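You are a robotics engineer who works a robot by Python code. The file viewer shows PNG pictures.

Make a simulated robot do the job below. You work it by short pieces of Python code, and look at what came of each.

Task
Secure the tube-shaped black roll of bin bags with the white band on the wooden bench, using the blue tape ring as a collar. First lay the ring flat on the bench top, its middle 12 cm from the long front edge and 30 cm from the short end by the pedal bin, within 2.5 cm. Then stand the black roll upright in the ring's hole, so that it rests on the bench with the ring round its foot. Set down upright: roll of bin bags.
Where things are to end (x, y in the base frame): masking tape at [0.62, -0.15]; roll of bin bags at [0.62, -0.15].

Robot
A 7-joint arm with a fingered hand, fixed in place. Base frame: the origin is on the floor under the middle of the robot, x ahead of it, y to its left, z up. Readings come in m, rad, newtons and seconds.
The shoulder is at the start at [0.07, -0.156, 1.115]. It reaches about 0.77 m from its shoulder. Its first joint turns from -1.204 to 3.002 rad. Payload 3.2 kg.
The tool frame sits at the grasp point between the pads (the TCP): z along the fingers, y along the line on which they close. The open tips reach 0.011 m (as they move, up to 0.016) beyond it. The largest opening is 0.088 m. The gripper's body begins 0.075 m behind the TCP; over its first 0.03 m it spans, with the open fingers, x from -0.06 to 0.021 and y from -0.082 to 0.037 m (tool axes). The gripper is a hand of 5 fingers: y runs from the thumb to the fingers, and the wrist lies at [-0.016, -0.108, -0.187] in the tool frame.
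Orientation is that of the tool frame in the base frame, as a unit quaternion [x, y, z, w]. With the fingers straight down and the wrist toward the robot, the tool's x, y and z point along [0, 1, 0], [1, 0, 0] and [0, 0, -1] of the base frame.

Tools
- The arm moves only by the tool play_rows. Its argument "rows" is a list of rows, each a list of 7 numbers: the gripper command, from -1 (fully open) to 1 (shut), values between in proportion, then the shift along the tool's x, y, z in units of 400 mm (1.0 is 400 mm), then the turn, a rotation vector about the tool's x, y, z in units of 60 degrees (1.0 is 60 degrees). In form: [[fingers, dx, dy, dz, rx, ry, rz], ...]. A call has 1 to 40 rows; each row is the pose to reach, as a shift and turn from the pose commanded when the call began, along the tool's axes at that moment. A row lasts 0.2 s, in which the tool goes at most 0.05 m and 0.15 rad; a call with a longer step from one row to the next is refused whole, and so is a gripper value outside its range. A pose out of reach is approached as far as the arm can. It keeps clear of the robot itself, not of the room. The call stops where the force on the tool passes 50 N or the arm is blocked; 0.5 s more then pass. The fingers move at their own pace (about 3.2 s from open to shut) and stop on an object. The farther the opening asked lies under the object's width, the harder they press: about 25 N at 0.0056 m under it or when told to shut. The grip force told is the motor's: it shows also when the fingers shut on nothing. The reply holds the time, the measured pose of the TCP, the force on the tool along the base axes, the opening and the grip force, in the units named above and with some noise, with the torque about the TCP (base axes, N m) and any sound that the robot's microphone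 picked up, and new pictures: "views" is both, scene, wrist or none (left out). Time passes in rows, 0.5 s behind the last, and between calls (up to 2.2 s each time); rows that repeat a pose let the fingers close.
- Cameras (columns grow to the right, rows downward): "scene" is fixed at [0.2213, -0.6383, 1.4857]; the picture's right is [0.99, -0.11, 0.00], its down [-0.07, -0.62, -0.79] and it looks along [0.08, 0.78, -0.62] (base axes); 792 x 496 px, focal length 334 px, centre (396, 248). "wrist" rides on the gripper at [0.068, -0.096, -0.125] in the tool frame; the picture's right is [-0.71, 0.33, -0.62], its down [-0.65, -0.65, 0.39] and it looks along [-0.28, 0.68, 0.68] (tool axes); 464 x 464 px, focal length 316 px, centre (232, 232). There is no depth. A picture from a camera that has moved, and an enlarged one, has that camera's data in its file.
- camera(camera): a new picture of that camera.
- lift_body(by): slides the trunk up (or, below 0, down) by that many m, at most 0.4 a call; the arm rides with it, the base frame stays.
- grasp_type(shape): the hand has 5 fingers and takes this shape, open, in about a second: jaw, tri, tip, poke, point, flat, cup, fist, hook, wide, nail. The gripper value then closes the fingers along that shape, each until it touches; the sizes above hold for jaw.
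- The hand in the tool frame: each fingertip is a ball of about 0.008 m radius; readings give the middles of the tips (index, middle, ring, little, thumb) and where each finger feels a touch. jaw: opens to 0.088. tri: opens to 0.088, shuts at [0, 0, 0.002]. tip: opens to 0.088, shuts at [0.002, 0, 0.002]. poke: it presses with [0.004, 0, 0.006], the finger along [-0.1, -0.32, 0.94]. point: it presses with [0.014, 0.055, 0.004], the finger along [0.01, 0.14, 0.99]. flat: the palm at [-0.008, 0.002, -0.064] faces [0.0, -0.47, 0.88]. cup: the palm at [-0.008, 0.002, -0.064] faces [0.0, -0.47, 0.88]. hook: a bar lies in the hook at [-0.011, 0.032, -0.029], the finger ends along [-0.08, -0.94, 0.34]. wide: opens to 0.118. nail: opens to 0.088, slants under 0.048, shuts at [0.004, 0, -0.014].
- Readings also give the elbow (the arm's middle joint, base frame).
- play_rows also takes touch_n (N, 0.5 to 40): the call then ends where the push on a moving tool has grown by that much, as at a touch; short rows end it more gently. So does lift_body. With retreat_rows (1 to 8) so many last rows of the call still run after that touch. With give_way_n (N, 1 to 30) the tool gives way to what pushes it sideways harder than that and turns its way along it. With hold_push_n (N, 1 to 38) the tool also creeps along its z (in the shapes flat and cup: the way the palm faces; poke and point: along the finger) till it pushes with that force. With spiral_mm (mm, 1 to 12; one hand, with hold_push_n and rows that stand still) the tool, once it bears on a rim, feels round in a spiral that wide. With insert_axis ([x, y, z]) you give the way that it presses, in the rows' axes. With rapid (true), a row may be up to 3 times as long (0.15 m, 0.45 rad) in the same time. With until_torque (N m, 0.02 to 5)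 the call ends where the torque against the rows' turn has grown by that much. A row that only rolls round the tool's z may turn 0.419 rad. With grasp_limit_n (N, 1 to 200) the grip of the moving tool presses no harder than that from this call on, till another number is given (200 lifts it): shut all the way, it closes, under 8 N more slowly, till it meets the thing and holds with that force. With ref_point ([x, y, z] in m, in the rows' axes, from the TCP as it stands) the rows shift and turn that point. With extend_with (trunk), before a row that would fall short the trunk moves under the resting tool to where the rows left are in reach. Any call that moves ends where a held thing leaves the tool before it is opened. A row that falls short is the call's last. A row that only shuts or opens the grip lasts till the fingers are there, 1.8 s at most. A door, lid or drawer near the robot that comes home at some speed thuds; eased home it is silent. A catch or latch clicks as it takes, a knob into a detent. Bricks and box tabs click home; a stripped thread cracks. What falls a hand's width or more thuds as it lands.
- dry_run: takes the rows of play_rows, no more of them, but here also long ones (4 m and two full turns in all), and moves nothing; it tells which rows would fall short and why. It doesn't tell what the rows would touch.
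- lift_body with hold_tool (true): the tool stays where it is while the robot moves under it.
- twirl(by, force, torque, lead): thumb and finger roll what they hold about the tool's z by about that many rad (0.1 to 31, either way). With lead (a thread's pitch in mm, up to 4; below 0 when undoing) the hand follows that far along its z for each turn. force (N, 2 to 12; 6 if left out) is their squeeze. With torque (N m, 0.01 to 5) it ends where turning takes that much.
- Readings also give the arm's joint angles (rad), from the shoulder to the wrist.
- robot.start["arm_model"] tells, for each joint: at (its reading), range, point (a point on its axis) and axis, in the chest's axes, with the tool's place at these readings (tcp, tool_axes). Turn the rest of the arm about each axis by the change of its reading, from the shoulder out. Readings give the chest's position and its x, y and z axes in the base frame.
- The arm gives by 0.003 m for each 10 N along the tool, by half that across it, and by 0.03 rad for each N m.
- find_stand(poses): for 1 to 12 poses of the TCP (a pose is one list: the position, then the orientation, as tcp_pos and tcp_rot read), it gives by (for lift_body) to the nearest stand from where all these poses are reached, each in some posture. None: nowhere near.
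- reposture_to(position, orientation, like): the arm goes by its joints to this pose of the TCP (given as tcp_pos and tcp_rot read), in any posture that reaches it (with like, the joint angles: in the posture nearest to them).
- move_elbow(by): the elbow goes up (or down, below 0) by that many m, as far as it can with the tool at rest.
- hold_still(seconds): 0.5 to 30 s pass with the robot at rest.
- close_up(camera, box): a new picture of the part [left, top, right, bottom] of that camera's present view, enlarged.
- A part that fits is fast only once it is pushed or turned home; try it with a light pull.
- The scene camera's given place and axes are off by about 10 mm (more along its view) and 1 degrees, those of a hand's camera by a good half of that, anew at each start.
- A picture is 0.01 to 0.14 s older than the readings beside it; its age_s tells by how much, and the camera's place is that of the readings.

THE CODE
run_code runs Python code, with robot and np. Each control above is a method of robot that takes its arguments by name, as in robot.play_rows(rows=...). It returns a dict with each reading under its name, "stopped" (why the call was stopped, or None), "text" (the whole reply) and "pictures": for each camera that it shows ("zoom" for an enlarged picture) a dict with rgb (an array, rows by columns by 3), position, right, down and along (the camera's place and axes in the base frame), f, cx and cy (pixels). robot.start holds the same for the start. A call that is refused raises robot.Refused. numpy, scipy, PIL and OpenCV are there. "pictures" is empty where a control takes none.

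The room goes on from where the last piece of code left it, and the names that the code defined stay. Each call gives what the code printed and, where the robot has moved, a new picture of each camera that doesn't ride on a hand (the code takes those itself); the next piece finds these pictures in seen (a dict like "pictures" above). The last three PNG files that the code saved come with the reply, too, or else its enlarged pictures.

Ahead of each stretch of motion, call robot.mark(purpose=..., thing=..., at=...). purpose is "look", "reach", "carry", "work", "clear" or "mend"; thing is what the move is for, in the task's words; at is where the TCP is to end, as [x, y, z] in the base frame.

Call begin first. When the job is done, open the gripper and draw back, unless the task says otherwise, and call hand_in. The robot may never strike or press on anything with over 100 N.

Request:
begin()

```text
The code runs in /workdir/runs/start0.
time_s: 0.0
tcp_pos: [0.3454, 0.1877, 1.1949]
tcp_rot: [0.707, 0.707, 0.0, 0.0]
force: [0.4, 0.2, 0.3]
wrist_torque: [-0.02, -0.01, -0.01]
opening: 0.0879
grip_force: 0.0
shape: jaw
fingertips: [[0.0089, 0.0497, -0.0002], [-0.0102, 0.0525, 0.0034], [-0.0277, 0.0508, -0.0008], [-0.0463, 0.0466, -0.0195], [-0.0001, -0.0537, 0.0018]]
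joint angles: [2.653, -0.012, 1.503, 1.433, 2.012, 1.562, -1.712]
elbow: [0.1908, -0.1236, 1.3351]
trunk travel left (down, up): [-0.741, 0.099]
chest position: [0.0007, 0.0003, 1.1145]
chest axes: [[1.0, 0.0, -0.0003], [0.0, 1.0, 0.0001], [0.0003, -0.0001, 1.0]]
at 0 s; pictures: scene
```

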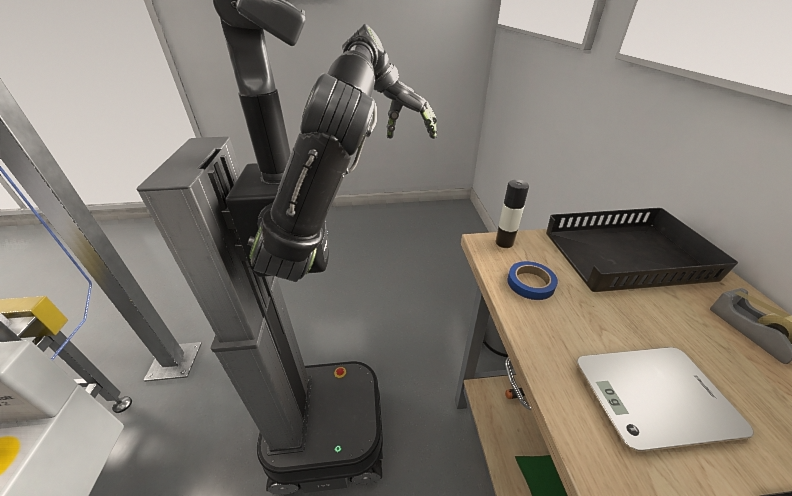

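```python
print(robot.start.keys())
print(robot.start['text'])
print(robot.start['arm_model'])
p=robot.start['pictures']['scene']
print({k:v for k,v in p.items() if k!='rgb'})
from PIL import Image
r=robot.close_up(camera='scene',box=[450,165,610,315])
z1=r['pictures']['zoom']; print({k:v for k,v in z1.items() if k!='rgb'}, z1['rgb'].shape)
Image.fromarray(z1['rgb']).save('z1.png')
r=robot.camera(camera='wrist')
w0=r['pictures']['wrist']; print({k:v for k,v in w0.items() if k!='rgb'})
Image.fromarray(w0['rgb']).save('w0.png')
Image.fromarray(p['rgb']).resize((1584,992),Image.LANCZOS).save('s0.png')
```

```text
dict_keys(['stopped', 'text', 'time_s', 'tcp_pos', 'tcp_rot', 'force', 'wrist_torque', 'opening', 'grip_force', 'shape', 'fingertips', 'joint angles', 'elbow', 'trunk travel left (down, up)', 'chest position', 'chest axes', 'pictures', 'arm_model'])
time_s: 0.0
tcp_pos: [0.3454, 0.1877, 1.1949]
tcp_rot: [0.707, 0.707, 0.0, 0.0]
force: [0.4, 0.2, 0.3]
wrist_torque: [-0.02, -0.01, -0.01]
opening: 0.0879
grip_force: 0.0
shape: jaw
fingertips: [[0.0089, 0.0497, -0.0002], [-0.0102, 0.0525, 0.0034], [-0.0277, 0.0508, -0.0008], [-0.0463, 0.0466, -0.0195], [-0.0001, -0.0537, 0.0018]]
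joint angles: [2.653, -0.012, 1.503, 1.433, 2.012, 1.562, -1.712]
elbow: [0.1908, -0.1236, 1.3351]
trunk travel left (down, up): [-0.741, 0.099]
chest position: [0.0007, 0.0003, 1.1145]
chest axes: [[1.0, 0.0, -0.0003], [0.0, 1.0, 0.0001], [0.0003, -0.0001, 1.0]]
{'at': [2.6522, -0.01309, 1.50325, 1.43292, 2.01236, 1.56207, -1.71269], 'range': [[-1.15192, 2.96706], [-0.40143, 2.56563], [-2.56563, 2.56563], [0.03491, 2.51327], [-2.86234, 2.86234], [-2.00713, 2.00713], [-3.00197, 3.00197]], 'point': [[0.0697, -0.0899, 0.0003], [0.0697, -0.1556, 0.0003], [0.1047, -0.1546, 0.0661], [0.188, -0.1242, 0.2184], [0.2122, -0.0319, 0.2508], [0.2364, 0.1718, 0.2669], [0.2695, 0.1718, 0.223]], 'axis': [[0.0, -1.0, 0.0001], [0.8828, -0.0001, -0.4698], [0.4698, 0.0132, 0.8827], [-0.8812, 0.0675, 0.468], [0.1175, 0.99, 0.0784], [-0.7906, 0.141, -0.5958], [0.6019, 0.0006, -0.7986]], 'slides': [False, False, False, False, False, False, False], 'tcp': [0.3441, 0.1881, 0.0801], 'tool_axes': [[-0.0007, 1.0, 0.0002], [1.0, 0.0007, 0.0001], [0.0001, 0.0002, -1.0]]}
{'position': array([ 0.2213, -0.6383,  1.4857]), 'right': array([ 0.9944, -0.1057,  0.    ]), 'down': array([-0.0654, -0.6152, -0.7857]), 'along': array([ 0.0831,  0.7813, -0.6187]), 'f': 333.5, 'cx': 396.0, 'cy': 248.0, 'age_s': 0.023}
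{'position': array([ 0.2213, -0.6383,  1.4857]), 'right': array([ 0.9944, -0.1057,  0.    ]), 'down': array([-0.0654, -0.6152, -0.7857]), 'along': array([ 0.0831,  0.7813, -0.6187]), 'f': 1102.8, 'cx': -47.1, 'cy': 274.5, 'age_s': 0.023} (496, 792, 3)
{'position': array([0.2485, 0.2559, 1.32  ]), 'right': array([ 0.3322, -0.708 ,  0.6232]), 'down': array([-0.6535, -0.6492, -0.3893]), 'along': array([ 0.6802, -0.2779, -0.6783]), 'f': 316.4, 'cx': 232.0, 'cy': 232.0, 'age_s': 0.034}
at 0 s; pictures: z1.png, w0.png, s0.png
```

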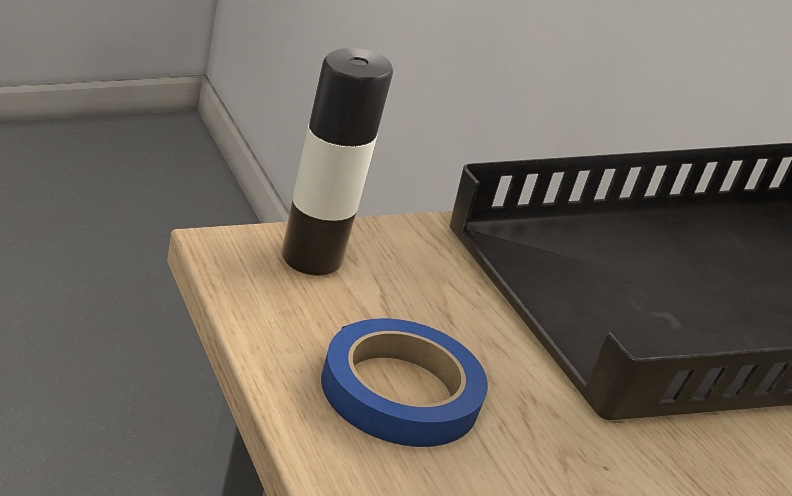

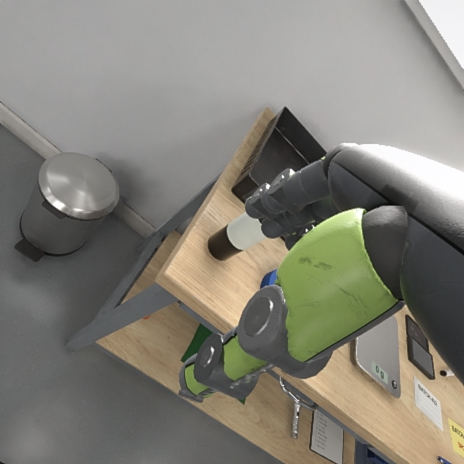

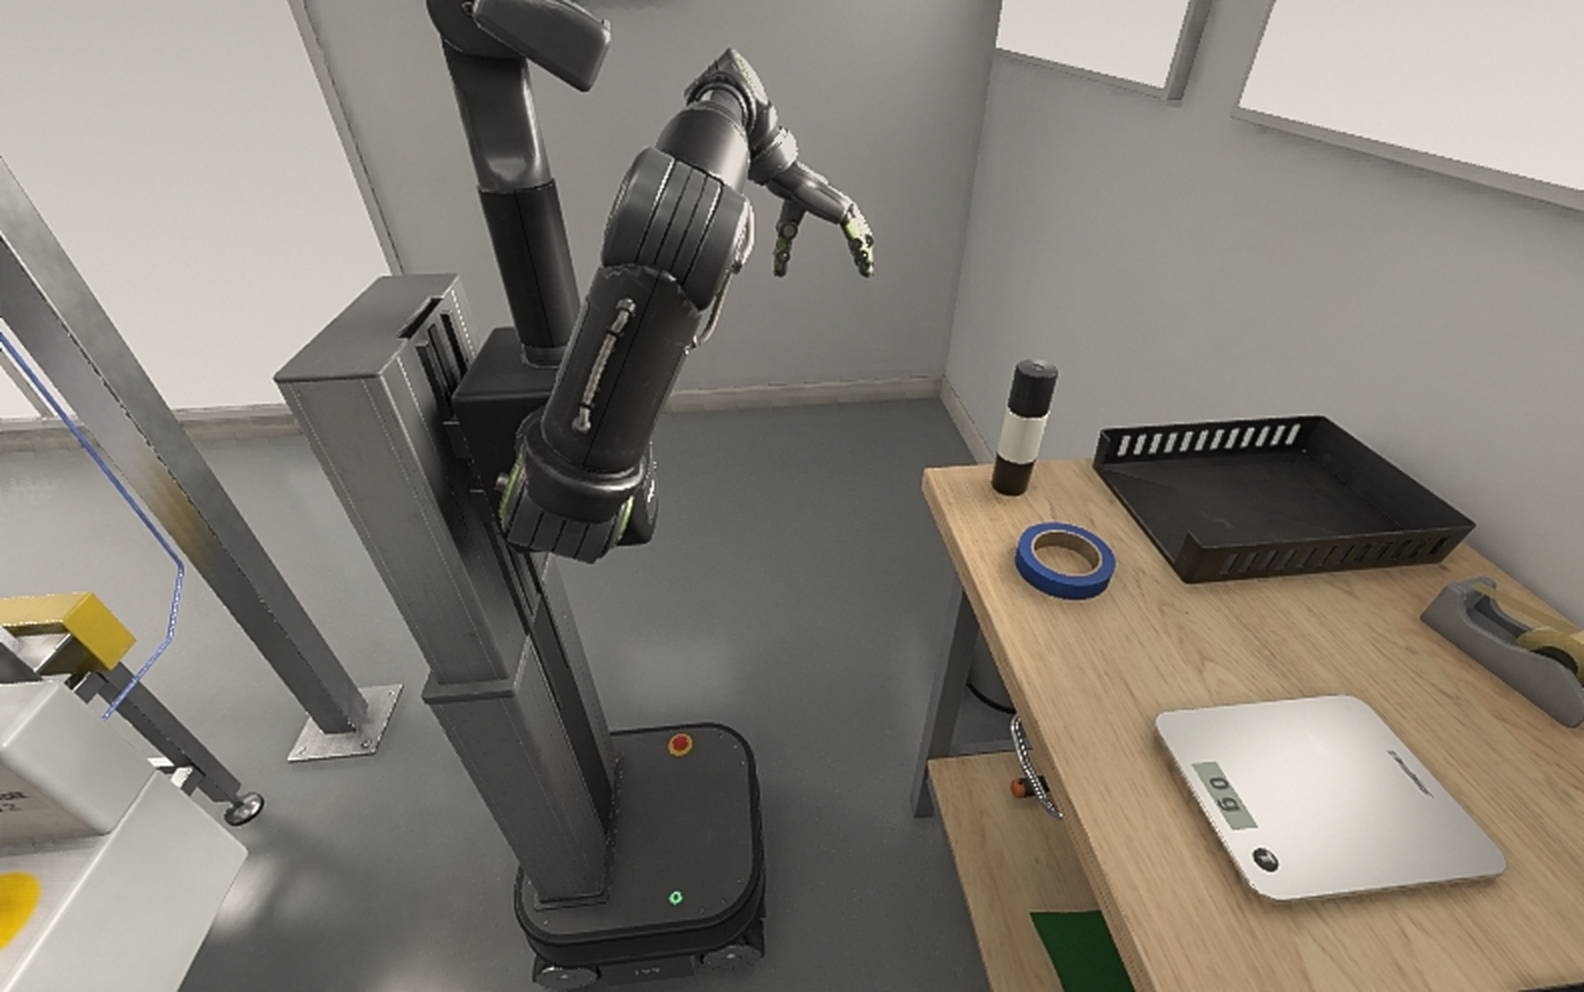

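```python
def zoom(cam,box,name):
    z=robot.close_up(camera=cam,box=box)['pictures']['zoom']
    Image.fromarray(z['rgb']).save(name); 
    print(name,z['rgb'].shape,z['f'],z['cx'],z['cy'])
    return z
def ray(p,u,v):
    d=p['along']+p['right']*(u-p['cx'])/p['f']+p['down']*(v-p['cy'])/p['f']
    return np.array(p['position']),d/np.linalg.norm(d)
def onz(p,u,v,z):
    o,d=ray(p,u,v); return o+d*(z-o[2])/d[2]
def proj(p,X):
    X=np.asarray(X,float)-p['position']; z=X@p['along']
    return np.stack([p['cx']+p['f']*(X@p['right'])/z,p['cy']+p['f']*(X@p['down'])/z],-1)
def tri(rs):
    A=np.zeros((3,3));b=np.zeros(3)
    for o,d in rs:
        M=np.eye(3)-np.outer(d,d);A+=M;b+=M@o
    X=np.linalg.solve(A,b)
    return X,[float(np.linalg.norm(np.cross(X-o,d))) for o,d in rs]
s0=robot.start['pictures']['scene']
wz1=zoom('wrist',[145,180,285,320],'wz1.png')
wz2=zoom('wrist',[320,290,464,434],'wz2.png')
z2=zoom('scene',[560,330,770,460],'z2.png')
```

```text
wz1.png (464, 464, 3) 1048.5 288.3 172.3
wz2.png (464, 464, 3) 1019.4 -283.6 -186.9
z2.png (496, 792, 3) 1257.8 -618.5 -306.4
at 0 s; pictures: wz1.png, wz2.png, z2.png
```

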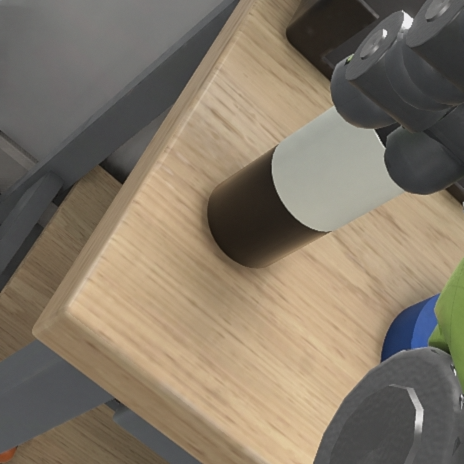

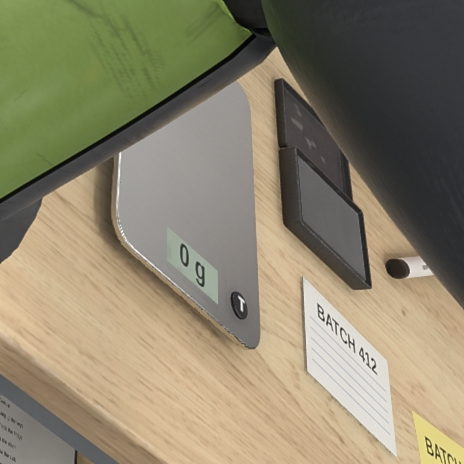

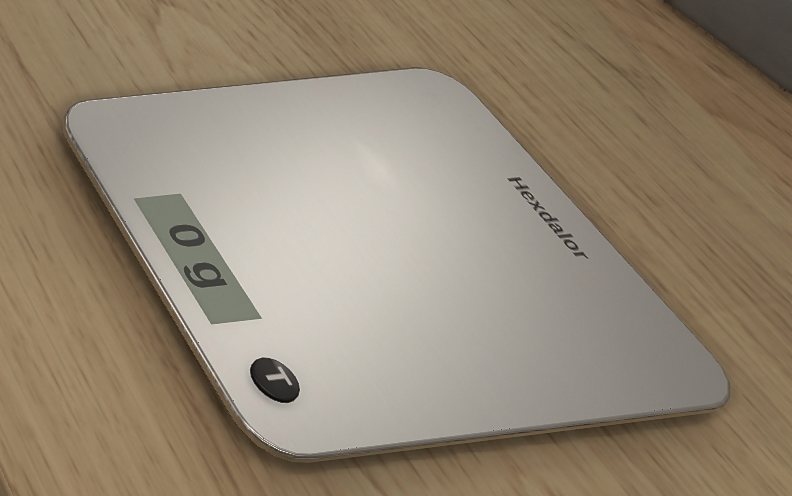

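```python
print('corner',tri([ray(z1,173,231),ray(wz1,66,310)]))
print('T',tri([ray(z2,276,379),ray(wz2,240,305)]))
print('lcd1',tri([ray(z2,134,198),ray(wz2,167,259)]))
print('lcd2',tri([ray(z2,181,194),ray(wz2,167,228)]))
print('lcd3',tri([ray(z2,262,319),ray(wz2,218,274)]))
print('lcd4',tri([ray(z2,212,324),ray(wz2,218,305)]))
z3=zoom('scene',[370,75,460,150],'z3.png')
z4=zoom('scene',[495,250,575,305],'z4.png')
z5=zoom('scene',[470,172,560,255],'z5.png')
from scipy.spatial.transform import Rotation as Rot
R0=Rot.from_quat(robot.start['tcp_rot']).as_matrix()
tips=np.array(robot.start['fingertips'])@R0.T+robot.start['tcp_pos']
print(proj(z3,tips))
```

```text
corner (array([0.50713157, 0.15071147, 0.89461806]), [5.018276411089731e-05, 5.018276411084706e-05])
T (array([ 0.63343627, -0.43700182,  0.92135567]), [0.004334097607196523, 0.0043340976071960845])
lcd1 (array([ 0.62078839, -0.35125782,  0.92014022]), [0.0038919169920852955, 0.0038919169920852304])
lcd2 (array([ 0.64435587, -0.35156293,  0.91944371]), [0.0032513939314774503, 0.00325139393147735])
lcd3 (array([ 0.64383645, -0.41224902,  0.92025685]), [0.003427301794030675, 0.00342730179403035])
lcd4 (array([ 0.62073399, -0.41187168,  0.92026836]), [0.003837863856880239, 0.003837863856879949])
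z3.png (496, 792, 3) 2205.6 270.3 1144.1
z4.png (496, 792, 3) 3007.6 -857.5 -18.0
z5.png (496, 792, 3) 1993.0 -315.1 454.2
[[490.6603027  371.14459963]
 [506.65421722 397.66237663]
 [511.8280269  403.11862894]
 [513.74057253 370.05354091]
 [224.46859537 394.544642  ]]
at 0 s; pictures: z3.png, z4.png, z5.png
```

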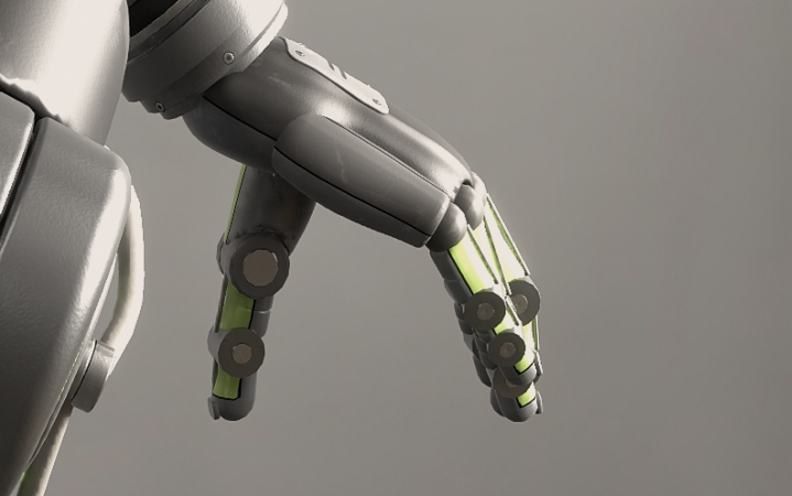

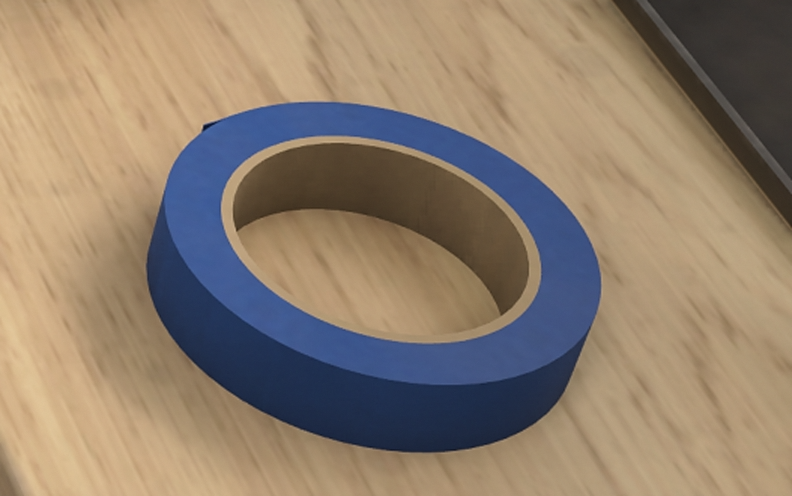

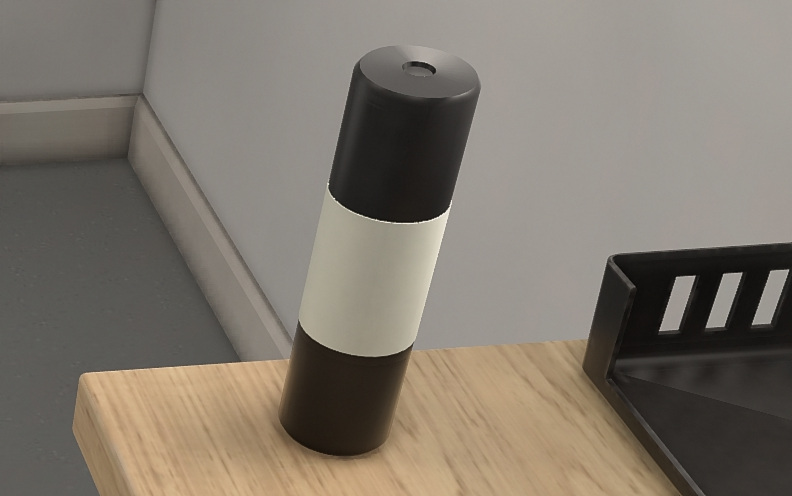

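```python
from scipy.optimize import least_squares
def circ(P):
    P=np.array(P)[:,:2];A=np.c_[2*P,np.ones(len(P))];s=np.linalg.lstsq(A,(P**2).sum(1),rcond=None)[0]
    r=np.sqrt(s[2]+s[0]**2+s[1]**2);return s[:2].round(4),round(r,4),np.std(np.linalg.norm(P-s[:2],axis=1)).round(4)
top_out=[(165,200),(185,150),(250,111),(320,102),(400,111),(480,141),(550,190),(592,245),(600,290),(580,340),(530,374),(460,385),(380,376),(300,350),(220,296),(178,245)]
top_in=[(233,210),(260,164),(335,143),(410,154),(480,192),(520,235),(529,270),(505,313),(430,335),(350,321),(280,281),(243,240)]
bot=[(147,270),(165,325),(220,381),(300,428),(420,452),(500,441),(555,405)]
for zb in (0.89,0.895,0.90):
    print('zb',zb,'bot',circ([onz(z4,*q,zb) for q in bot]))
    for h in (0.02,0.024,0.028):
        print(h,circ([onz(z4,*q,zb+h) for q in top_out]),circ([onz(z4,*q,zb+h) for q in top_in]))
    print('roll foot',circ([onz(z5,*q,zb) for q in [(280,418),(290,437),(312,451),(345,456),(372,451),(387,438)]]), circ([onz(wz1,*q,zb) for q in [(213,193),(207,215),(213,240),(230,260),(252,267),(270,262)]]))
    print('edge',[onz(s0,*q,zb).round(3) for q in [(462,235),(500,330),(574,495),(547,230)]])
    print('edge w',[onz(wz1,*q,zb).round(3) for q in [(66,310),(255,2),(290,462)]])
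    print('tray',[onz(z1,*q,zb).round(3) for q in [(605,420),(452,232)]], 'scale',[onz(z2,*q,zb+0.02).round(3) for q in [(70,103),(440,68)]])
```

```text
zb 0.89 bot (array([ 0.6268, -0.067 ]), np.float64(0.0574), np.float64(0.0003))
0.02 (array([ 0.6306, -0.0617]), np.float64(0.0576), np.float64(0.0003)) (array([ 0.6306, -0.0616]), np.float64(0.039), np.float64(0.0003))
0.024 (array([ 0.6278, -0.0657]), np.float64(0.0572), np.float64(0.0003)) (array([ 0.6277, -0.0656]), np.float64(0.0387), np.float64(0.0003))
0.028 (array([ 0.6249, -0.0697]), np.float64(0.0568), np.float64(0.0003)) (array([ 0.6249, -0.0696]), np.float64(0.0385), np.float64(0.0003))
roll foot (array([0.6211, 0.1038]), np.float64(0.0256), np.float64(0.0004)) (array([0.6242, 0.0894]), np.float64(0.0255), np.float64(0.0003))
edge [array([0.507, 0.156, 0.89 ]), array([ 0.498, -0.2  ,  0.89 ]), array([ 0.502, -0.505,  0.89 ]), array([0.776, 0.154, 0.89 ])]
edge w [array([0.51, 0.15, 0.89]), array([0.774, 0.154, 0.89 ]), array([0.523, 0.005, 0.89 ])]
tray [array([ 0.768, -0.112,  0.89 ]), array([0.764, 0.128, 0.89 ])] scale [array([ 0.62 , -0.294,  0.91 ]), array([ 0.829, -0.294,  0.91 ])]
zb 0.895 bot (array([ 0.6234, -0.0718]), np.float64(0.057), np.float64(0.0002))
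0.02 (array([ 0.6271, -0.0667]), np.float64(0.0571), np.float64(0.0003)) (array([ 0.627 , -0.0666]), np.float64(0.0387), np.float64(0.0003))
0.024 (array([ 0.6242, -0.0707]), np.float64(0.0567), np.float64(0.0003)) (array([ 0.6242, -0.0706]), np.float64(0.0384), np.float64(0.0003))
0.028 (array([ 0.6214, -0.0747]), np.float64(0.0563), np.float64(0.0003)) (array([ 0.6213, -0.0746]), np.float64(0.0381), np.float64(0.0003))
roll foot (array([0.6178, 0.0976]), np.float64(0.0254), np.float64(0.0004)) (array([0.6199, 0.0913]), np.float64(0.0252), np.float64(0.0003))
edge [array([0.505, 0.15 , 0.895]), array([ 0.496, -0.204,  0.895]), array([ 0.499, -0.506,  0.895]), array([0.772, 0.148, 0.895])]
edge w [array([0.507, 0.151, 0.895]), array([0.768, 0.156, 0.895]), array([0.519, 0.008, 0.895])]
tray [array([ 0.763, -0.117,  0.895]), array([0.759, 0.122, 0.895])] scale [array([ 0.617, -0.297,  0.915]), array([ 0.824, -0.297,  0.915])]
zb 0.9 bot (array([ 0.62  , -0.0765]), np.float64(0.0565), np.float64(0.0002))
0.02 (array([ 0.6235, -0.0717]), np.float64(0.0566), np.float64(0.0003)) (array([ 0.6235, -0.0716]), np.float64(0.0383), np.float64(0.0003))
0.024 (array([ 0.6207, -0.0757]), np.float64(0.0562), np.float64(0.0003)) (array([ 0.6206, -0.0756]), np.float64(0.0381), np.float64(0.0003))
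0.028 (array([ 0.6178, -0.0797]), np.float64(0.0558), np.float64(0.0003)) (array([ 0.6178, -0.0796]), np.float64(0.0378), np.float64(0.0003))
roll foot (array([0.6144, 0.0914]), np.float64(0.0252), np.float64(0.0004)) (array([0.6155, 0.0933]), np.float64(0.0249), np.float64(0.0003))
edge [array([0.503, 0.143, 0.9  ]), array([ 0.493, -0.208,  0.9  ]), array([ 0.497, -0.507,  0.9  ]), array([0.767, 0.141, 0.9  ])]
edge w [array([0.504, 0.152, 0.9  ]), array([0.762, 0.157, 0.9  ]), array([0.516, 0.011, 0.9  ])]
tray [array([ 0.758, -0.121,  0.9  ]), array([0.754, 0.115, 0.9  ])] scale [array([ 0.613, -0.3  ,  0.92 ]), array([ 0.819, -0.3  ,  0.92 ])]
at 0 s; pictures: none, as the robot has not moved
```

```python
ZB=0.90
print('roll top',tri([ray(z5,419,68),(np.array([0.6144,0.0914,0.9]),np.array([0,0,1.]))]))
RD=np.array([[0,1,0],[1,0,0],[0,0,-1.]]).T
def Ryaw(deg): return Rot.from_euler('z',deg,degrees=True).as_matrix()@RD
def g_of(op): return float(np.clip(1-2*op/0.088,-1,1))
cur={'p':np.array(robot.start['tcp_pos']),'R':R0}
def rows_of(path,p0=None,Rc=None):
    p0=cur['p'] if p0 is None else p0; Rc=cur['R'] if Rc is None else Rc
    return [[float(g)]+list(Rc.T@(np.array(p)-p0)/0.4)+list(Rot.from_matrix(Rc.T@R).as_rotvec()/np.radians(60)) for p,R,g in path]
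def bez(P,t):
    P=[np.array(q,float) for q in P]
    while len(P)>1: P=[a*(1-t)+b*t for a,b in zip(P[:-1],P[1:])]
    return P[0]
def curve(P,Ra,Rb,ga,gb,n):
    ts=np.linspace(0,1,400);X=np.array([bez(P,t) for t in ts]);s=np.r_[0,np.cumsum(np.linalg.norm(np.diff(X,axis=0),axis=1))]
    rv=Rot.from_matrix(Ra.T@Rb).as_rotvec();out=[]
    for i in range(1,n+1):
        u=i/n;e=u*u*(3-2*u);t=np.interp(e*s[-1],s,ts)
        out.append((bez(P,t),Ra@Rot.from_rotvec(rv*e).as_matrix(),ga+(gb-ga)*min(1,e*1.3)))
    return out
def play(path,**kw):
    r=robot.play_rows(rows=rows_of(path),**kw); print(r['text'])
    if r['stopped'] is None and np.linalg.norm(np.array(r['tcp_pos'])-path[-1][0])<0.003:
        cur['p']=np.array(path[-1][0],float);cur['R']=path[-1][1]
    else:
        cur['p']=np.array(r['tcp_pos']);cur['R']=Rot.from_quat(r['tcp_rot']).as_matrix()
    return r
pre=np.array([0.666,-0.075,0.965])
path1=curve([cur['p'],[0.44,-0.05,1.17],[0.666,-0.085,1.12],pre],cur['R'],RD,-1,g_of(0.052),17)
print(robot.dry_run(rows=rows_of(path1))['text'])
full=[(pre,RD,0),([0.666,-0.075,0.914],RD,0),([0.667,-0.15,0.914],RD,0),([0.65,-0.12,1.1],RD,0),([0.615,0.092,1.12],Ryaw(20),0),([0.615,0.092,1.04],Ryaw(20),0),([0.62,-0.15,1.09],Ryaw(0),0),([0.62,-0.15,1.04],Ryaw(0),0)]
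print(robot.dry_run(rows=rows_of(path1+full))['text'])
print(np.array([q[0] for q in path1]).round(3))
```

```text
roll top (array([0.61371083, 0.09176959, 1.09024902]), [0.0007820191613455418, 0.0007820191613454624])
every row is in reach
fingertips at the last pose, as now bent (base frame): [[0.715, -0.065, 0.966], [0.717, -0.084, 0.962], [0.716, -0.102, 0.966], [0.712, -0.12, 0.985], [0.612, -0.075, 0.963]]
every row is in reach
fingertips at the last pose, as now bent (base frame): [[0.669, -0.141, 1.041], [0.671, -0.159, 1.037], [0.67, -0.178, 1.041], [0.666, -0.196, 1.06], [0.566, -0.15, 1.038]]
[[ 0.347  0.183  1.194]
 [ 0.353  0.169  1.193]
 [ 0.363  0.148  1.19 ]
 [ 0.378  0.121  1.186]
 [ 0.398  0.09   1.181]
 [ 0.423  0.058  1.174]
 [ 0.453  0.027  1.165]
 [ 0.488 -0.002  1.152]
 [ 0.525 -0.027  1.137]
 [ 0.562 -0.047  1.117]
 [ 0.597 -0.062  1.094]
 [ 0.626 -0.071  1.066]
 [ 0.647 -0.075  1.037]
 [ 0.66  -0.076  1.008]
 [ 0.665 -0.076  0.985]
 [ 0.666 -0.075  0.97 ]
 [ 0.666 -0.075  0.965]]
at 0 s; pictures: scene
```

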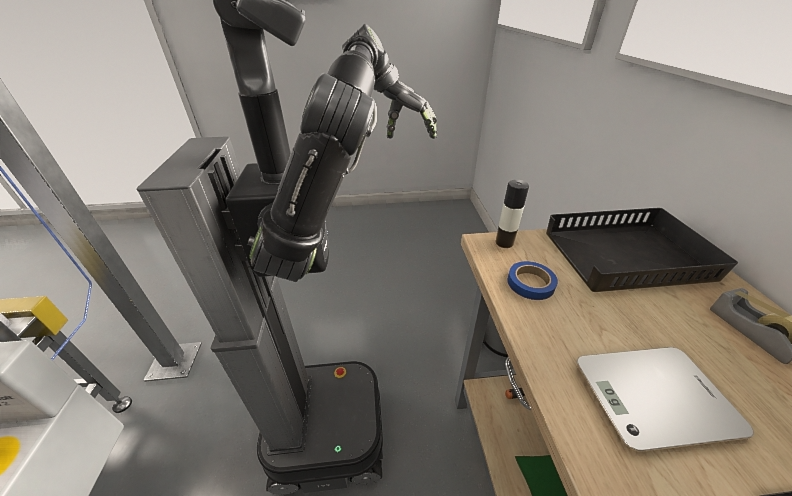

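```python
robot.mark(purpose='reach',thing='blue tape ring',at=[0.666,-0.075,0.914])
r=robot.grasp_type(shape='tri'); print(r['fingertips'])
path1=curve([cur['p'],[0.44,-0.05,1.17],[0.666,-0.085,1.12],pre],cur['R'],RD,-1,g_of(0.052),18)
r=play(path1,views='wrist')
w1=r['pictures']['wrist']; Image.fromarray(w1['rgb']).resize((928,928),Image.LANCZOS).save('w1.png')
z6=zoom('scene',[470,200,630,310],'z6.png')
def tipsw(r): return np.array(r['fingertips'])@Rot.from_quat(r['tcp_rot']).as_matrix().T+r['tcp_pos']
print(tipsw(r),proj(z6,tipsw(r)),proj(w1,tipsw(r))*2)
```

```text
[[0.0102, 0.0494, -0.0011], [-0.0102, 0.0525, 0.0034], [-0.0282, -0.0052, -0.0444], [-0.0422, -0.0067, -0.047], [-0.0001, -0.0537, 0.0018]]
time_s: 5.7
tcp_pos: [0.6652, -0.0746, 0.9658]
tcp_rot: [0.707, 0.707, 0.0, -0.001]
force: [0.5, 0.0, 0.0]
wrist_torque: [0.01, -0.03, -0.02]
opening: 0.0514
grip_force: 0.1
shape: tri
fingertips: [[0.01, 0.0322, 0.0038], [-0.0096, 0.0335, 0.0031], [-0.0274, -0.0039, -0.0474], [-0.0423, -0.0075, -0.053], [0.0003, -0.0352, 0.0023]]
joint angles: [1.943, 0.443, 1.073, 1.168, 1.566, 0.911, -2.351]
elbow: [0.2939, -0.2395, 1.1878]
joints allow a turn about the tool's z of: [1.047, -0.349]
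trunk travel left (down, up): [-0.741, 0.099]
chest position: [0.0012, -0.0014, 1.1156]
chest axes: [[1.0, 0.0, -0.0012], [0.0, 1.0, 0.0009], [0.0012, -0.0009, 1.0]]
z6.png (496, 792, 3) 1503.8 -298.4 216.4
[[ 0.6973946  -0.0645946   0.96196861]
 [ 0.69869557 -0.08419557  0.96263904]
 [ 0.66136702 -0.10206702  1.01316667]
 [ 0.65777493 -0.11697493  1.01875067]
 [ 0.62999678 -0.07429678  0.96355022]] [[466.22893269 267.18339616]
 [487.58665894 289.79898766]
 [467.53582077 241.73233377]
 [479.5417973  252.56886551]
 [355.38614872 285.30445963]] [[477.09410756 475.44203791]
 [523.71532864 512.13088344]
 [686.0724763  602.74001764]
 [746.75536909 648.8478997 ]
 [418.78371338 691.26228279]]
at 6 s; pictures: scene, w1.png, z6.png
```

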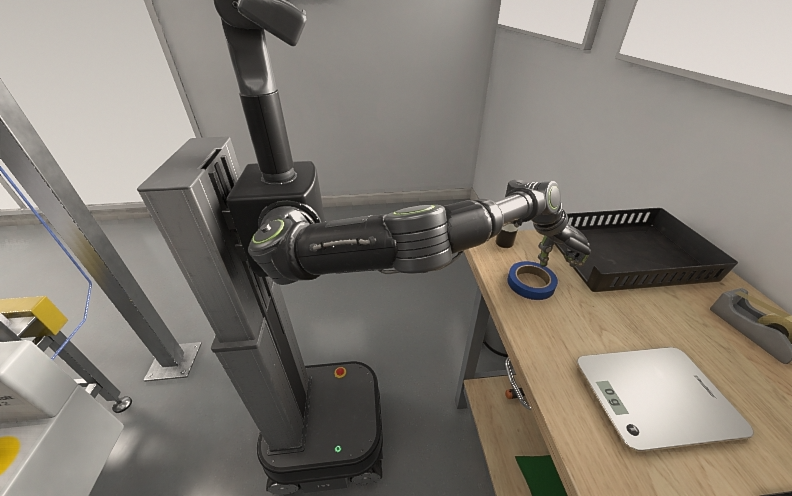

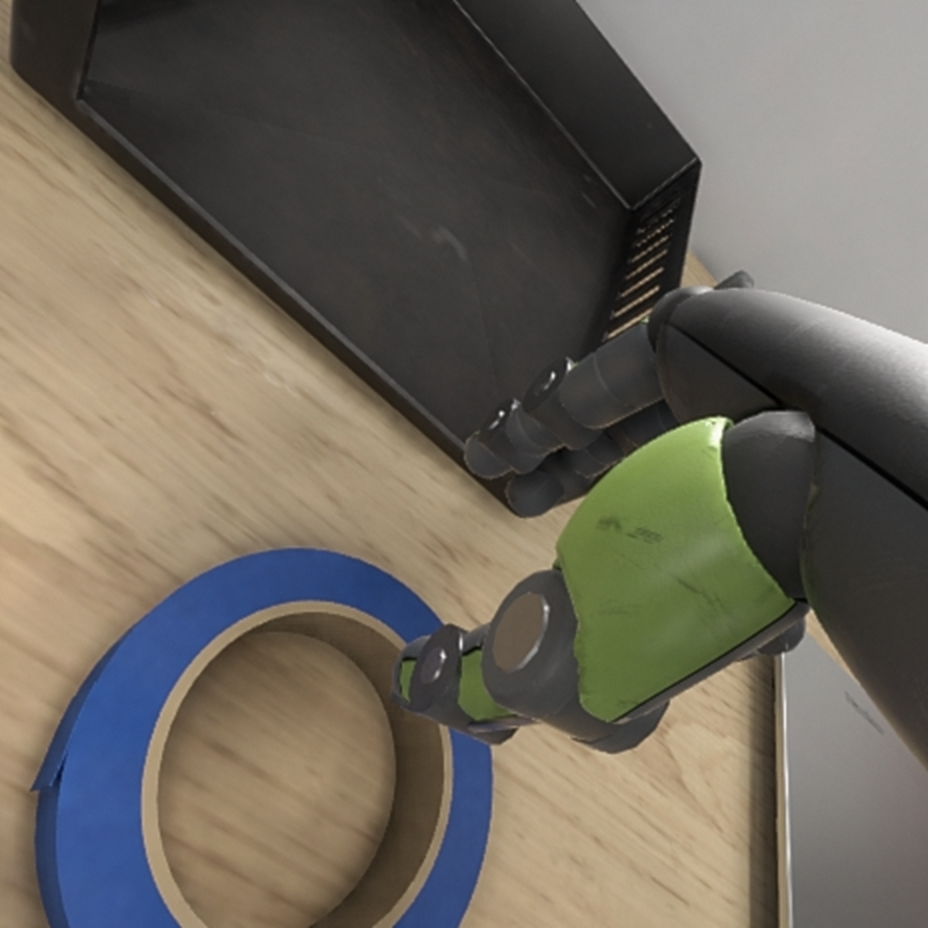

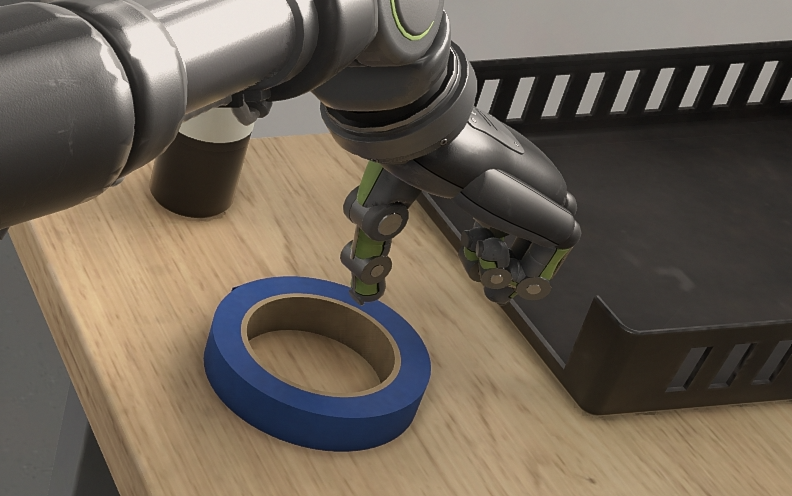

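```python
w_in=[(160,790),(172,725),(205,665),(255,623),(310,612),(360,622),(385,637),(443,760),(433,830),(400,892),(360,926),(200,926),(170,865)]
w_out=[(57,830),(75,730),(130,635),(210,570),(300,548),(370,565),(425,607),(492,780),(482,870),(68,920)]
Rm=Rot.from_quat(r['tcp_rot']).as_matrix()
def corr(p,dt):
    q=dict(p);q['position']=p['position']+dt[0]*p['right']+dt[1]*p['down'];return q
WD=(-9/633*0.19,18/633*0.19)
SD=(-0.0055,-0.002)
for nm,cam in (('raw',w1),('corr',corr(w1,WD))):
    for z in (0.92,0.924,0.928):
        print(nm,z,circ([onz(cam,u/2,v/2,z) for u,v in w_in]),circ([onz(cam,u/2,v/2,z) for u,v in w_out]))
for z in (0.92,0.924,0.928): print('scene corr',z,circ([onz(corr(z4,SD),*q,z) for q in top_in]))
```

```text
raw 0.92 (array([ 0.6179, -0.0784]), np.float64(0.041), np.float64(0.0005)) (array([ 0.6171, -0.0792]), np.float64(0.0608), np.float64(0.0004))
raw 0.924 (array([ 0.6167, -0.0767]), np.float64(0.0401), np.float64(0.0005)) (array([ 0.616 , -0.0774]), np.float64(0.0594), np.float64(0.0004))
raw 0.928 (array([ 0.6156, -0.075 ]), np.float64(0.0391), np.float64(0.0005)) (array([ 0.6148, -0.0757]), np.float64(0.058), np.float64(0.0004))
corr 0.92 (array([ 0.6124, -0.0784]), np.float64(0.0401), np.float64(0.0005)) (array([ 0.6116, -0.0791]), np.float64(0.0595), np.float64(0.0004))
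corr 0.924 (array([ 0.6112, -0.0767]), np.float64(0.0391), np.float64(0.0005)) (array([ 0.6105, -0.0774]), np.float64(0.0581), np.float64(0.0004))
corr 0.928 (array([ 0.61 , -0.075]), np.float64(0.0382), np.float64(0.0005)) (array([ 0.6093, -0.0757]), np.float64(0.0567), np.float64(0.0004))
scene corr 0.92 (array([ 0.6193, -0.0682]), np.float64(0.0384), np.float64(0.0003))
scene corr 0.924 (array([ 0.6164, -0.0722]), np.float64(0.0382), np.float64(0.0003))
scene corr 0.928 (array([ 0.6136, -0.0762]), np.float64(0.0379), np.float64(0.0003))
at 6 s; pictures: none, as the robot has not moved
```

```python
gp=np.array([0.661,-0.075,0.916])
path=curve([cur['p'],[0.661,-0.075,0.945],gp],RD,RD,g_of(0.052),g_of(0.044),5)+[(gp,RD,1.0)]
r=play(path,grasp_limit_n=18,views='wrist')
w2=r['pictures']['wrist']; Image.fromarray(w2['rgb']).resize((928,928),Image.LANCZOS).save('w2.png')
z7=zoom('scene',[485,235,605,315],'z7.png')
print(tipsw(r),proj(z7,tipsw(r)),proj(w2,tipsw(r))*2)
```

```text
time_s: 9.0
tcp_pos: [0.6586, -0.0762, 0.9169]
tcp_rot: [0.707, 0.707, 0.0, 0.0]
force: [-0.2, 0.7, 0.1]
wrist_torque: [0.02, -0.01, -0.01]
opening: 0.0213
grip_force: 8.3
shape: tri
fingertips: [[0.0088, 0.0256, 0.0034], [-0.0101, 0.0105, 0.0043], [-0.0278, -0.0038, -0.0507], [-0.0412, -0.0071, -0.0565], [0.0022, -0.014, 0.0021]]
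touch: [-, [-0.0079, 0.0054, 0.0035], -, -, [-0.0008, -0.0098, 0.0014]]
joint angles: [1.887, 0.457, 1.018, 1.223, 1.484, 0.82, -2.255]
elbow: [0.2956, -0.2436, 1.1732]
joints allow a turn about the tool's z of: [1.047, -0.349]
trunk travel left (down, up): [-0.741, 0.099]
chest position: [0.0014, -0.0015, 1.1156]
chest axes: [[1.0, 0.0, -0.0013], [0.0, 1.0, 0.001], [0.0013, -0.001, 1.0]]
z7.png (496, 792, 3) 2067.7 -527.8 80.6
[[ 0.6842 -0.0674  0.9135]
 [ 0.6691 -0.0863  0.9126]
 [ 0.6548 -0.104   0.9676]
 [ 0.6515 -0.1174  0.9734]
 [ 0.6446 -0.074   0.9148]] [[458.45393918 248.49097287]
 [444.28164318 285.11273454]
 [472.88871454 214.21925869]
 [486.69098562 227.3616416 ]
 [373.01178258 264.39855591]] [[471.04325238 492.5547996 ]
 [498.18801613 570.97966868]
 [697.44378106 600.37807763]
 [756.32402382 642.02960875]
 [442.29913632 613.3789494 ]]
at 9 s; pictures: scene, w2.png, z7.png
```

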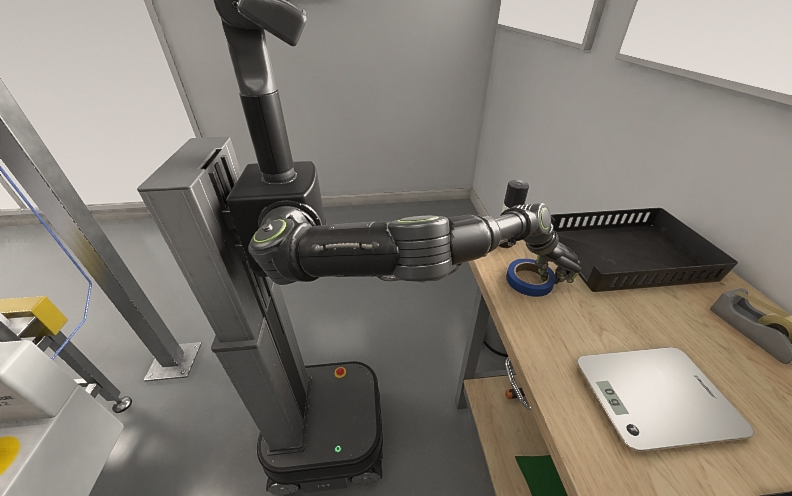

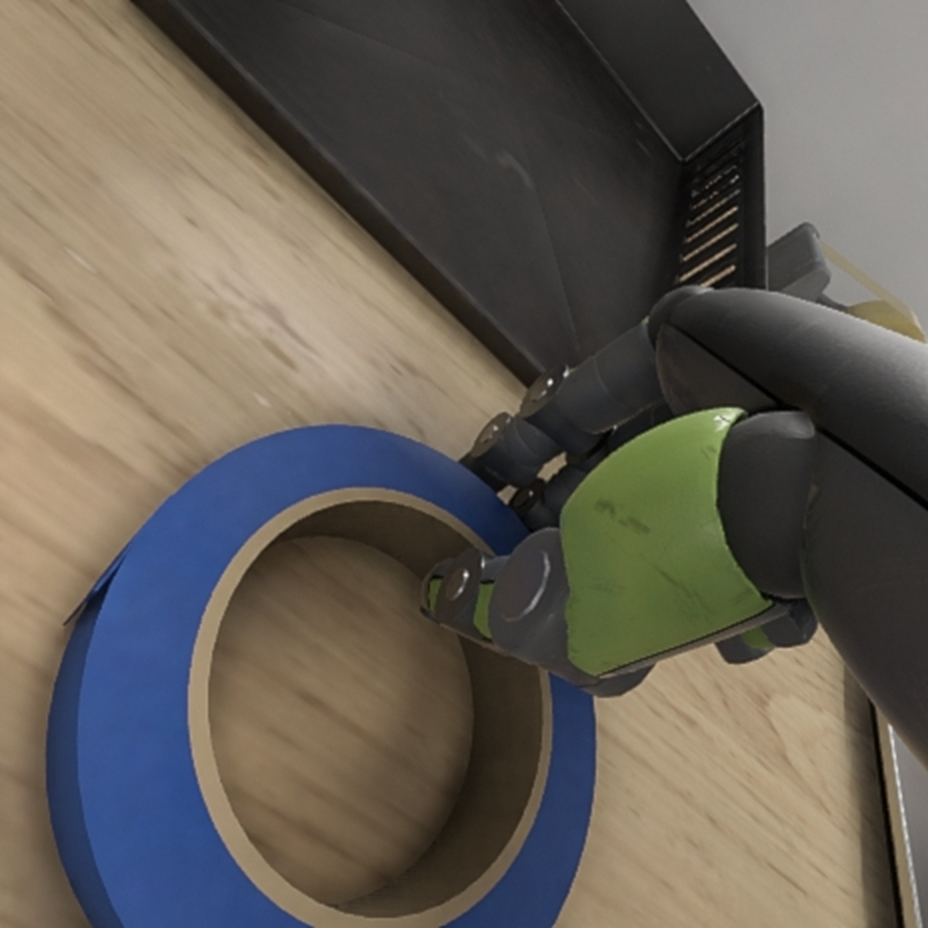

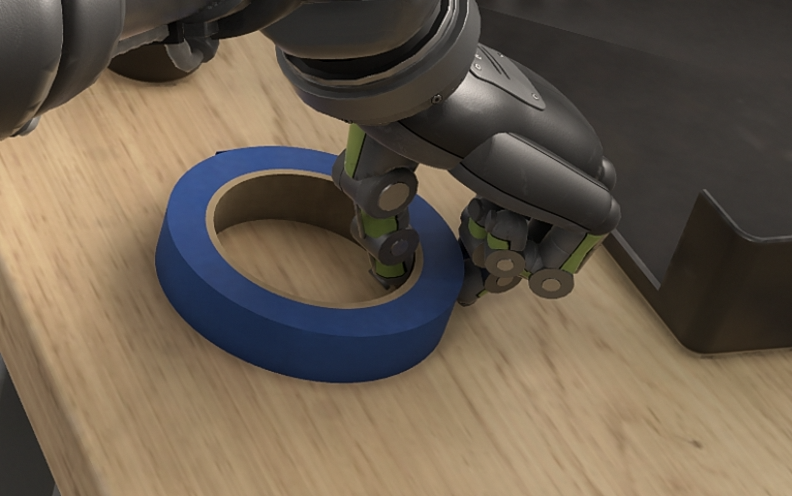

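```python
rr=robot.camera(camera='wrist'); print(rr['text'])
w3=rr['pictures']['wrist']; Image.fromarray(w3['rgb']).resize((928,928),Image.LANCZOS).save('w3.png')
z8=zoom('scene',[495,250,575,305],'z8.png')
print(robot.dry_run(rows=[[1,0,0,0,0,0,0]])['text'])
```

```text
taken
z8.png (496, 792, 3) 3007.6 -857.5 -18.0
every row is in reach
fingertips at the last pose, as now bent (base frame): [[0.686, -0.065, 0.913], [0.671, -0.084, 0.912], [0.656, -0.102, 0.967], [0.653, -0.115, 0.972], [0.646, -0.072, 0.914]]
at 9 s; pictures: scene, w3.png, z8.png
```

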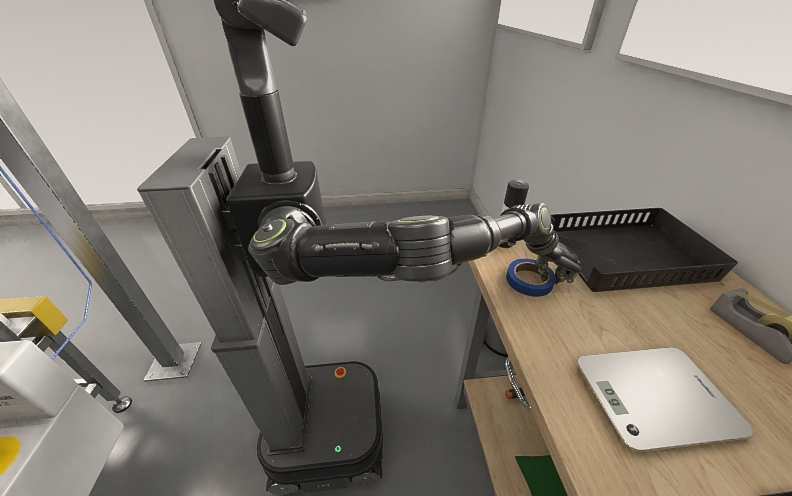

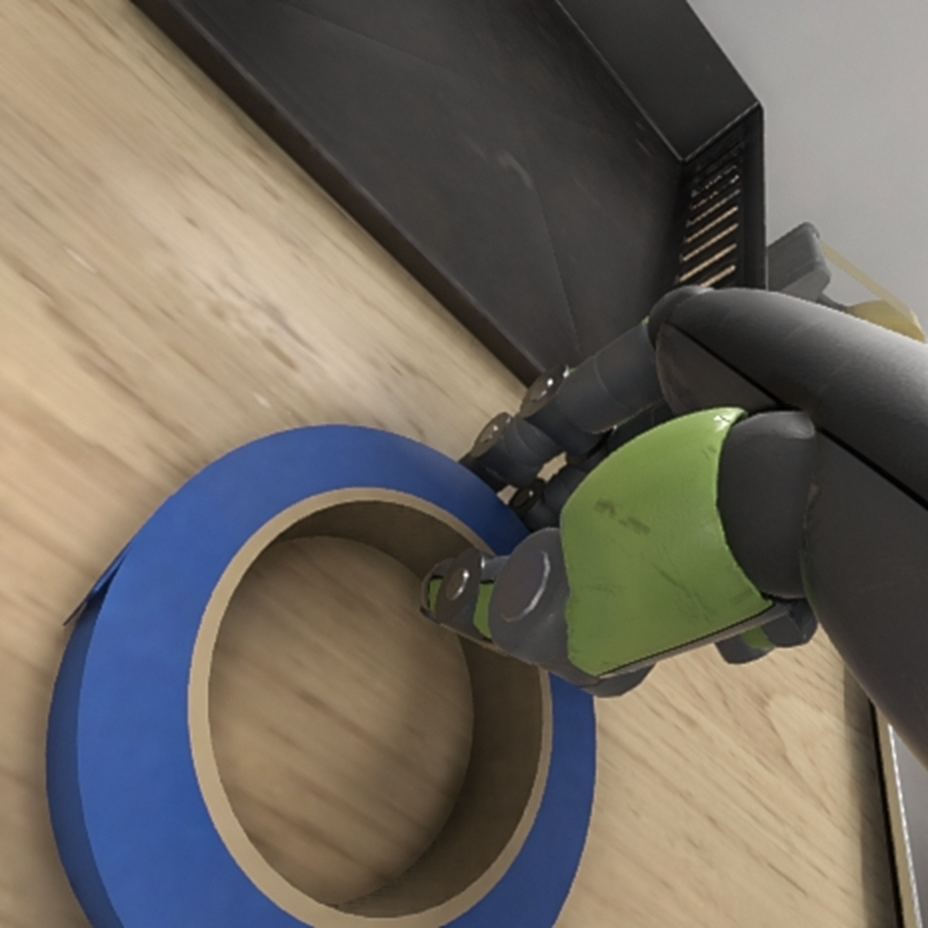

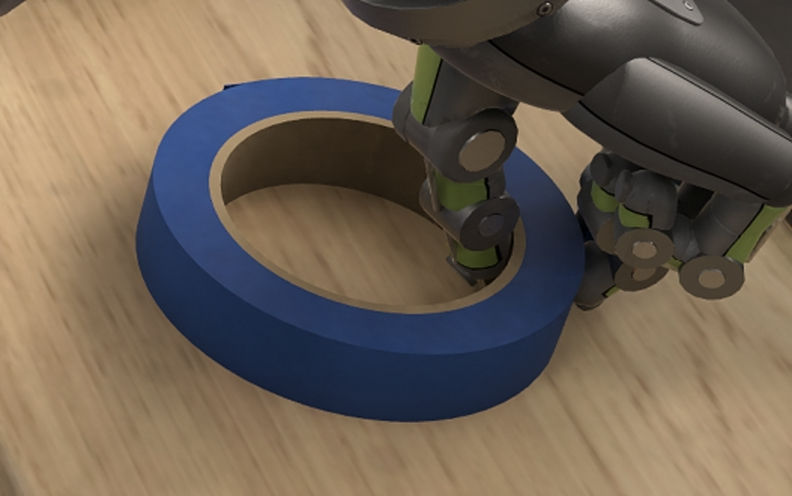

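```python
def fitring(obs,c0):
    def res(x):
        n=np.array([x[3],x[4],1.]);n/=np.linalg.norm(n);out=[]
        for cam,pts,rad in obs:
            for u,v in pts:
                o,d=ray(cam,u,v);X=o+d*((x[:3]-o)@n)/(d@n);out.append(np.linalg.norm(X-x[:3])-rad)
        return np.array(out)
    s=least_squares(res,np.r_[c0,0,0]);return s.x.round(4),np.std(s.fun).round(5)
h=lambda L:[(u/2,v/2) for u,v in L]
a_in=[(209,700),(218,620),(248,560),(300,515),(360,500),(420,511),(470,543),(540,720),(525,800),(485,870),(430,910),(375,918),(300,895),(245,840),(217,770)]
a_out=[(78,740),(90,650),(150,520),(230,455),(330,425),(410,438),(470,470),(596,730),(585,820),(550,900),(95,850)]
b_in=[(221,185),(245,143),(320,118),(380,123),(228,215),(270,262),(340,296),(420,306),(480,293)]
b_out=[(153,175),(175,122),(300,77),(380,86),(575,205),(585,255),(565,305),(510,344),(440,354),(360,343),(280,315),(205,265),(165,215)]
print('before',fitring([(corr(w1,WD),h(w_in),0.0381),(corr(w1,WD),h(w_out),0.0563),(corr(z4,SD),top_in,0.0381),(corr(z4,SD),top_out,0.0563)],[0.61,-0.075,0.927]))
print('now',fitring([(corr(w3,WD),h(a_in),0.0381),(corr(w3,WD),h(a_out),0.0563),(corr(z8,SD),b_in,0.0381),(corr(z8,SD),b_out,0.0563)],[0.61,-0.075,0.927]))
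print('now w',fitring([(corr(w3,WD),h(a_in),0.0381),(corr(w3,WD),h(a_out),0.0563)],[0.61,-0.075,0.927]))
print('now s',fitring([(corr(z8,SD),b_in,0.0381),(corr(z8,SD),b_out,0.0563)],[0.61,-0.075,0.927]))
```

```text
before (array([ 0.6122, -0.0756,  0.9279,  0.0106,  0.0051]), np.float64(0.00139))
now (array([ 0.6128, -0.0648,  0.9279,  0.0047,  0.0088]), np.float64(0.00138))
now w (array([ 0.6104, -0.0644,  0.9285, -0.0264, -0.0053]), np.float64(0.00059))
now s (array([ 0.6145, -0.0655,  0.9281, -0.0081,  0.0091]), np.float64(0.00066))
at 9 s; pictures: none, as the robot has not moved
```

```python
cur['p']=gp.copy();cur['R']=RD
tp=np.array([0.668,-0.160,0.9165])
robot.mark(purpose='carry',thing='blue tape ring',at=tp.tolist())
path=curve([gp,gp+[0,0,0.035],tp+[0,0,0.035],tp],RD,RD,1,1,11)
r=play(path,views='wrist')
w4=r['pictures']['wrist']; Image.fromarray(w4['rgb']).resize((928,928),Image.LANCZOS).save('w4.png')
z9=zoom('scene',[500,270,596,335],'z9.png')
```

```text
time_s: 11.7
tcp_pos: [0.667, -0.1595, 0.9183]
tcp_rot: [0.706, 0.708, 0.001, 0.0]
force: [-0.2, -0.2, 0.6]
wrist_torque: [0.02, -0.02, 0.01]
opening: 0.0123
grip_force: 18.1
shape: tri
fingertips: [[0.0078, 0.0181, 0.0029], [-0.0084, 0.0125, 0.0049], [-0.0282, -0.002, -0.0563], [-0.043, -0.0053, -0.0596], [0.001, -0.0121, 0.0005]]
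touch: [-, [-0.006, 0.0082, 0.0049], -, -, [-0.001, -0.0074, 0.0027]]
joint angles: [1.874, 0.627, 1.025, 1.194, 1.555, 0.778, -2.489]
elbow: [0.279, -0.282, 1.1647]
joints allow a turn about the tool's z of: [1.222, -0.175]
trunk travel left (down, up): [-0.741, 0.099]
chest position: [0.0011, -0.0017, 1.1156]
chest axes: [[1.0, 0.0, -0.0011], [0.0, 1.0, 0.0012], [0.0011, -0.0012, 1.0]]
z9.png (496, 792, 3) 2544.9 -763.9 -167.9
at 12 s; pictures: scene, w4.png, z9.png
```

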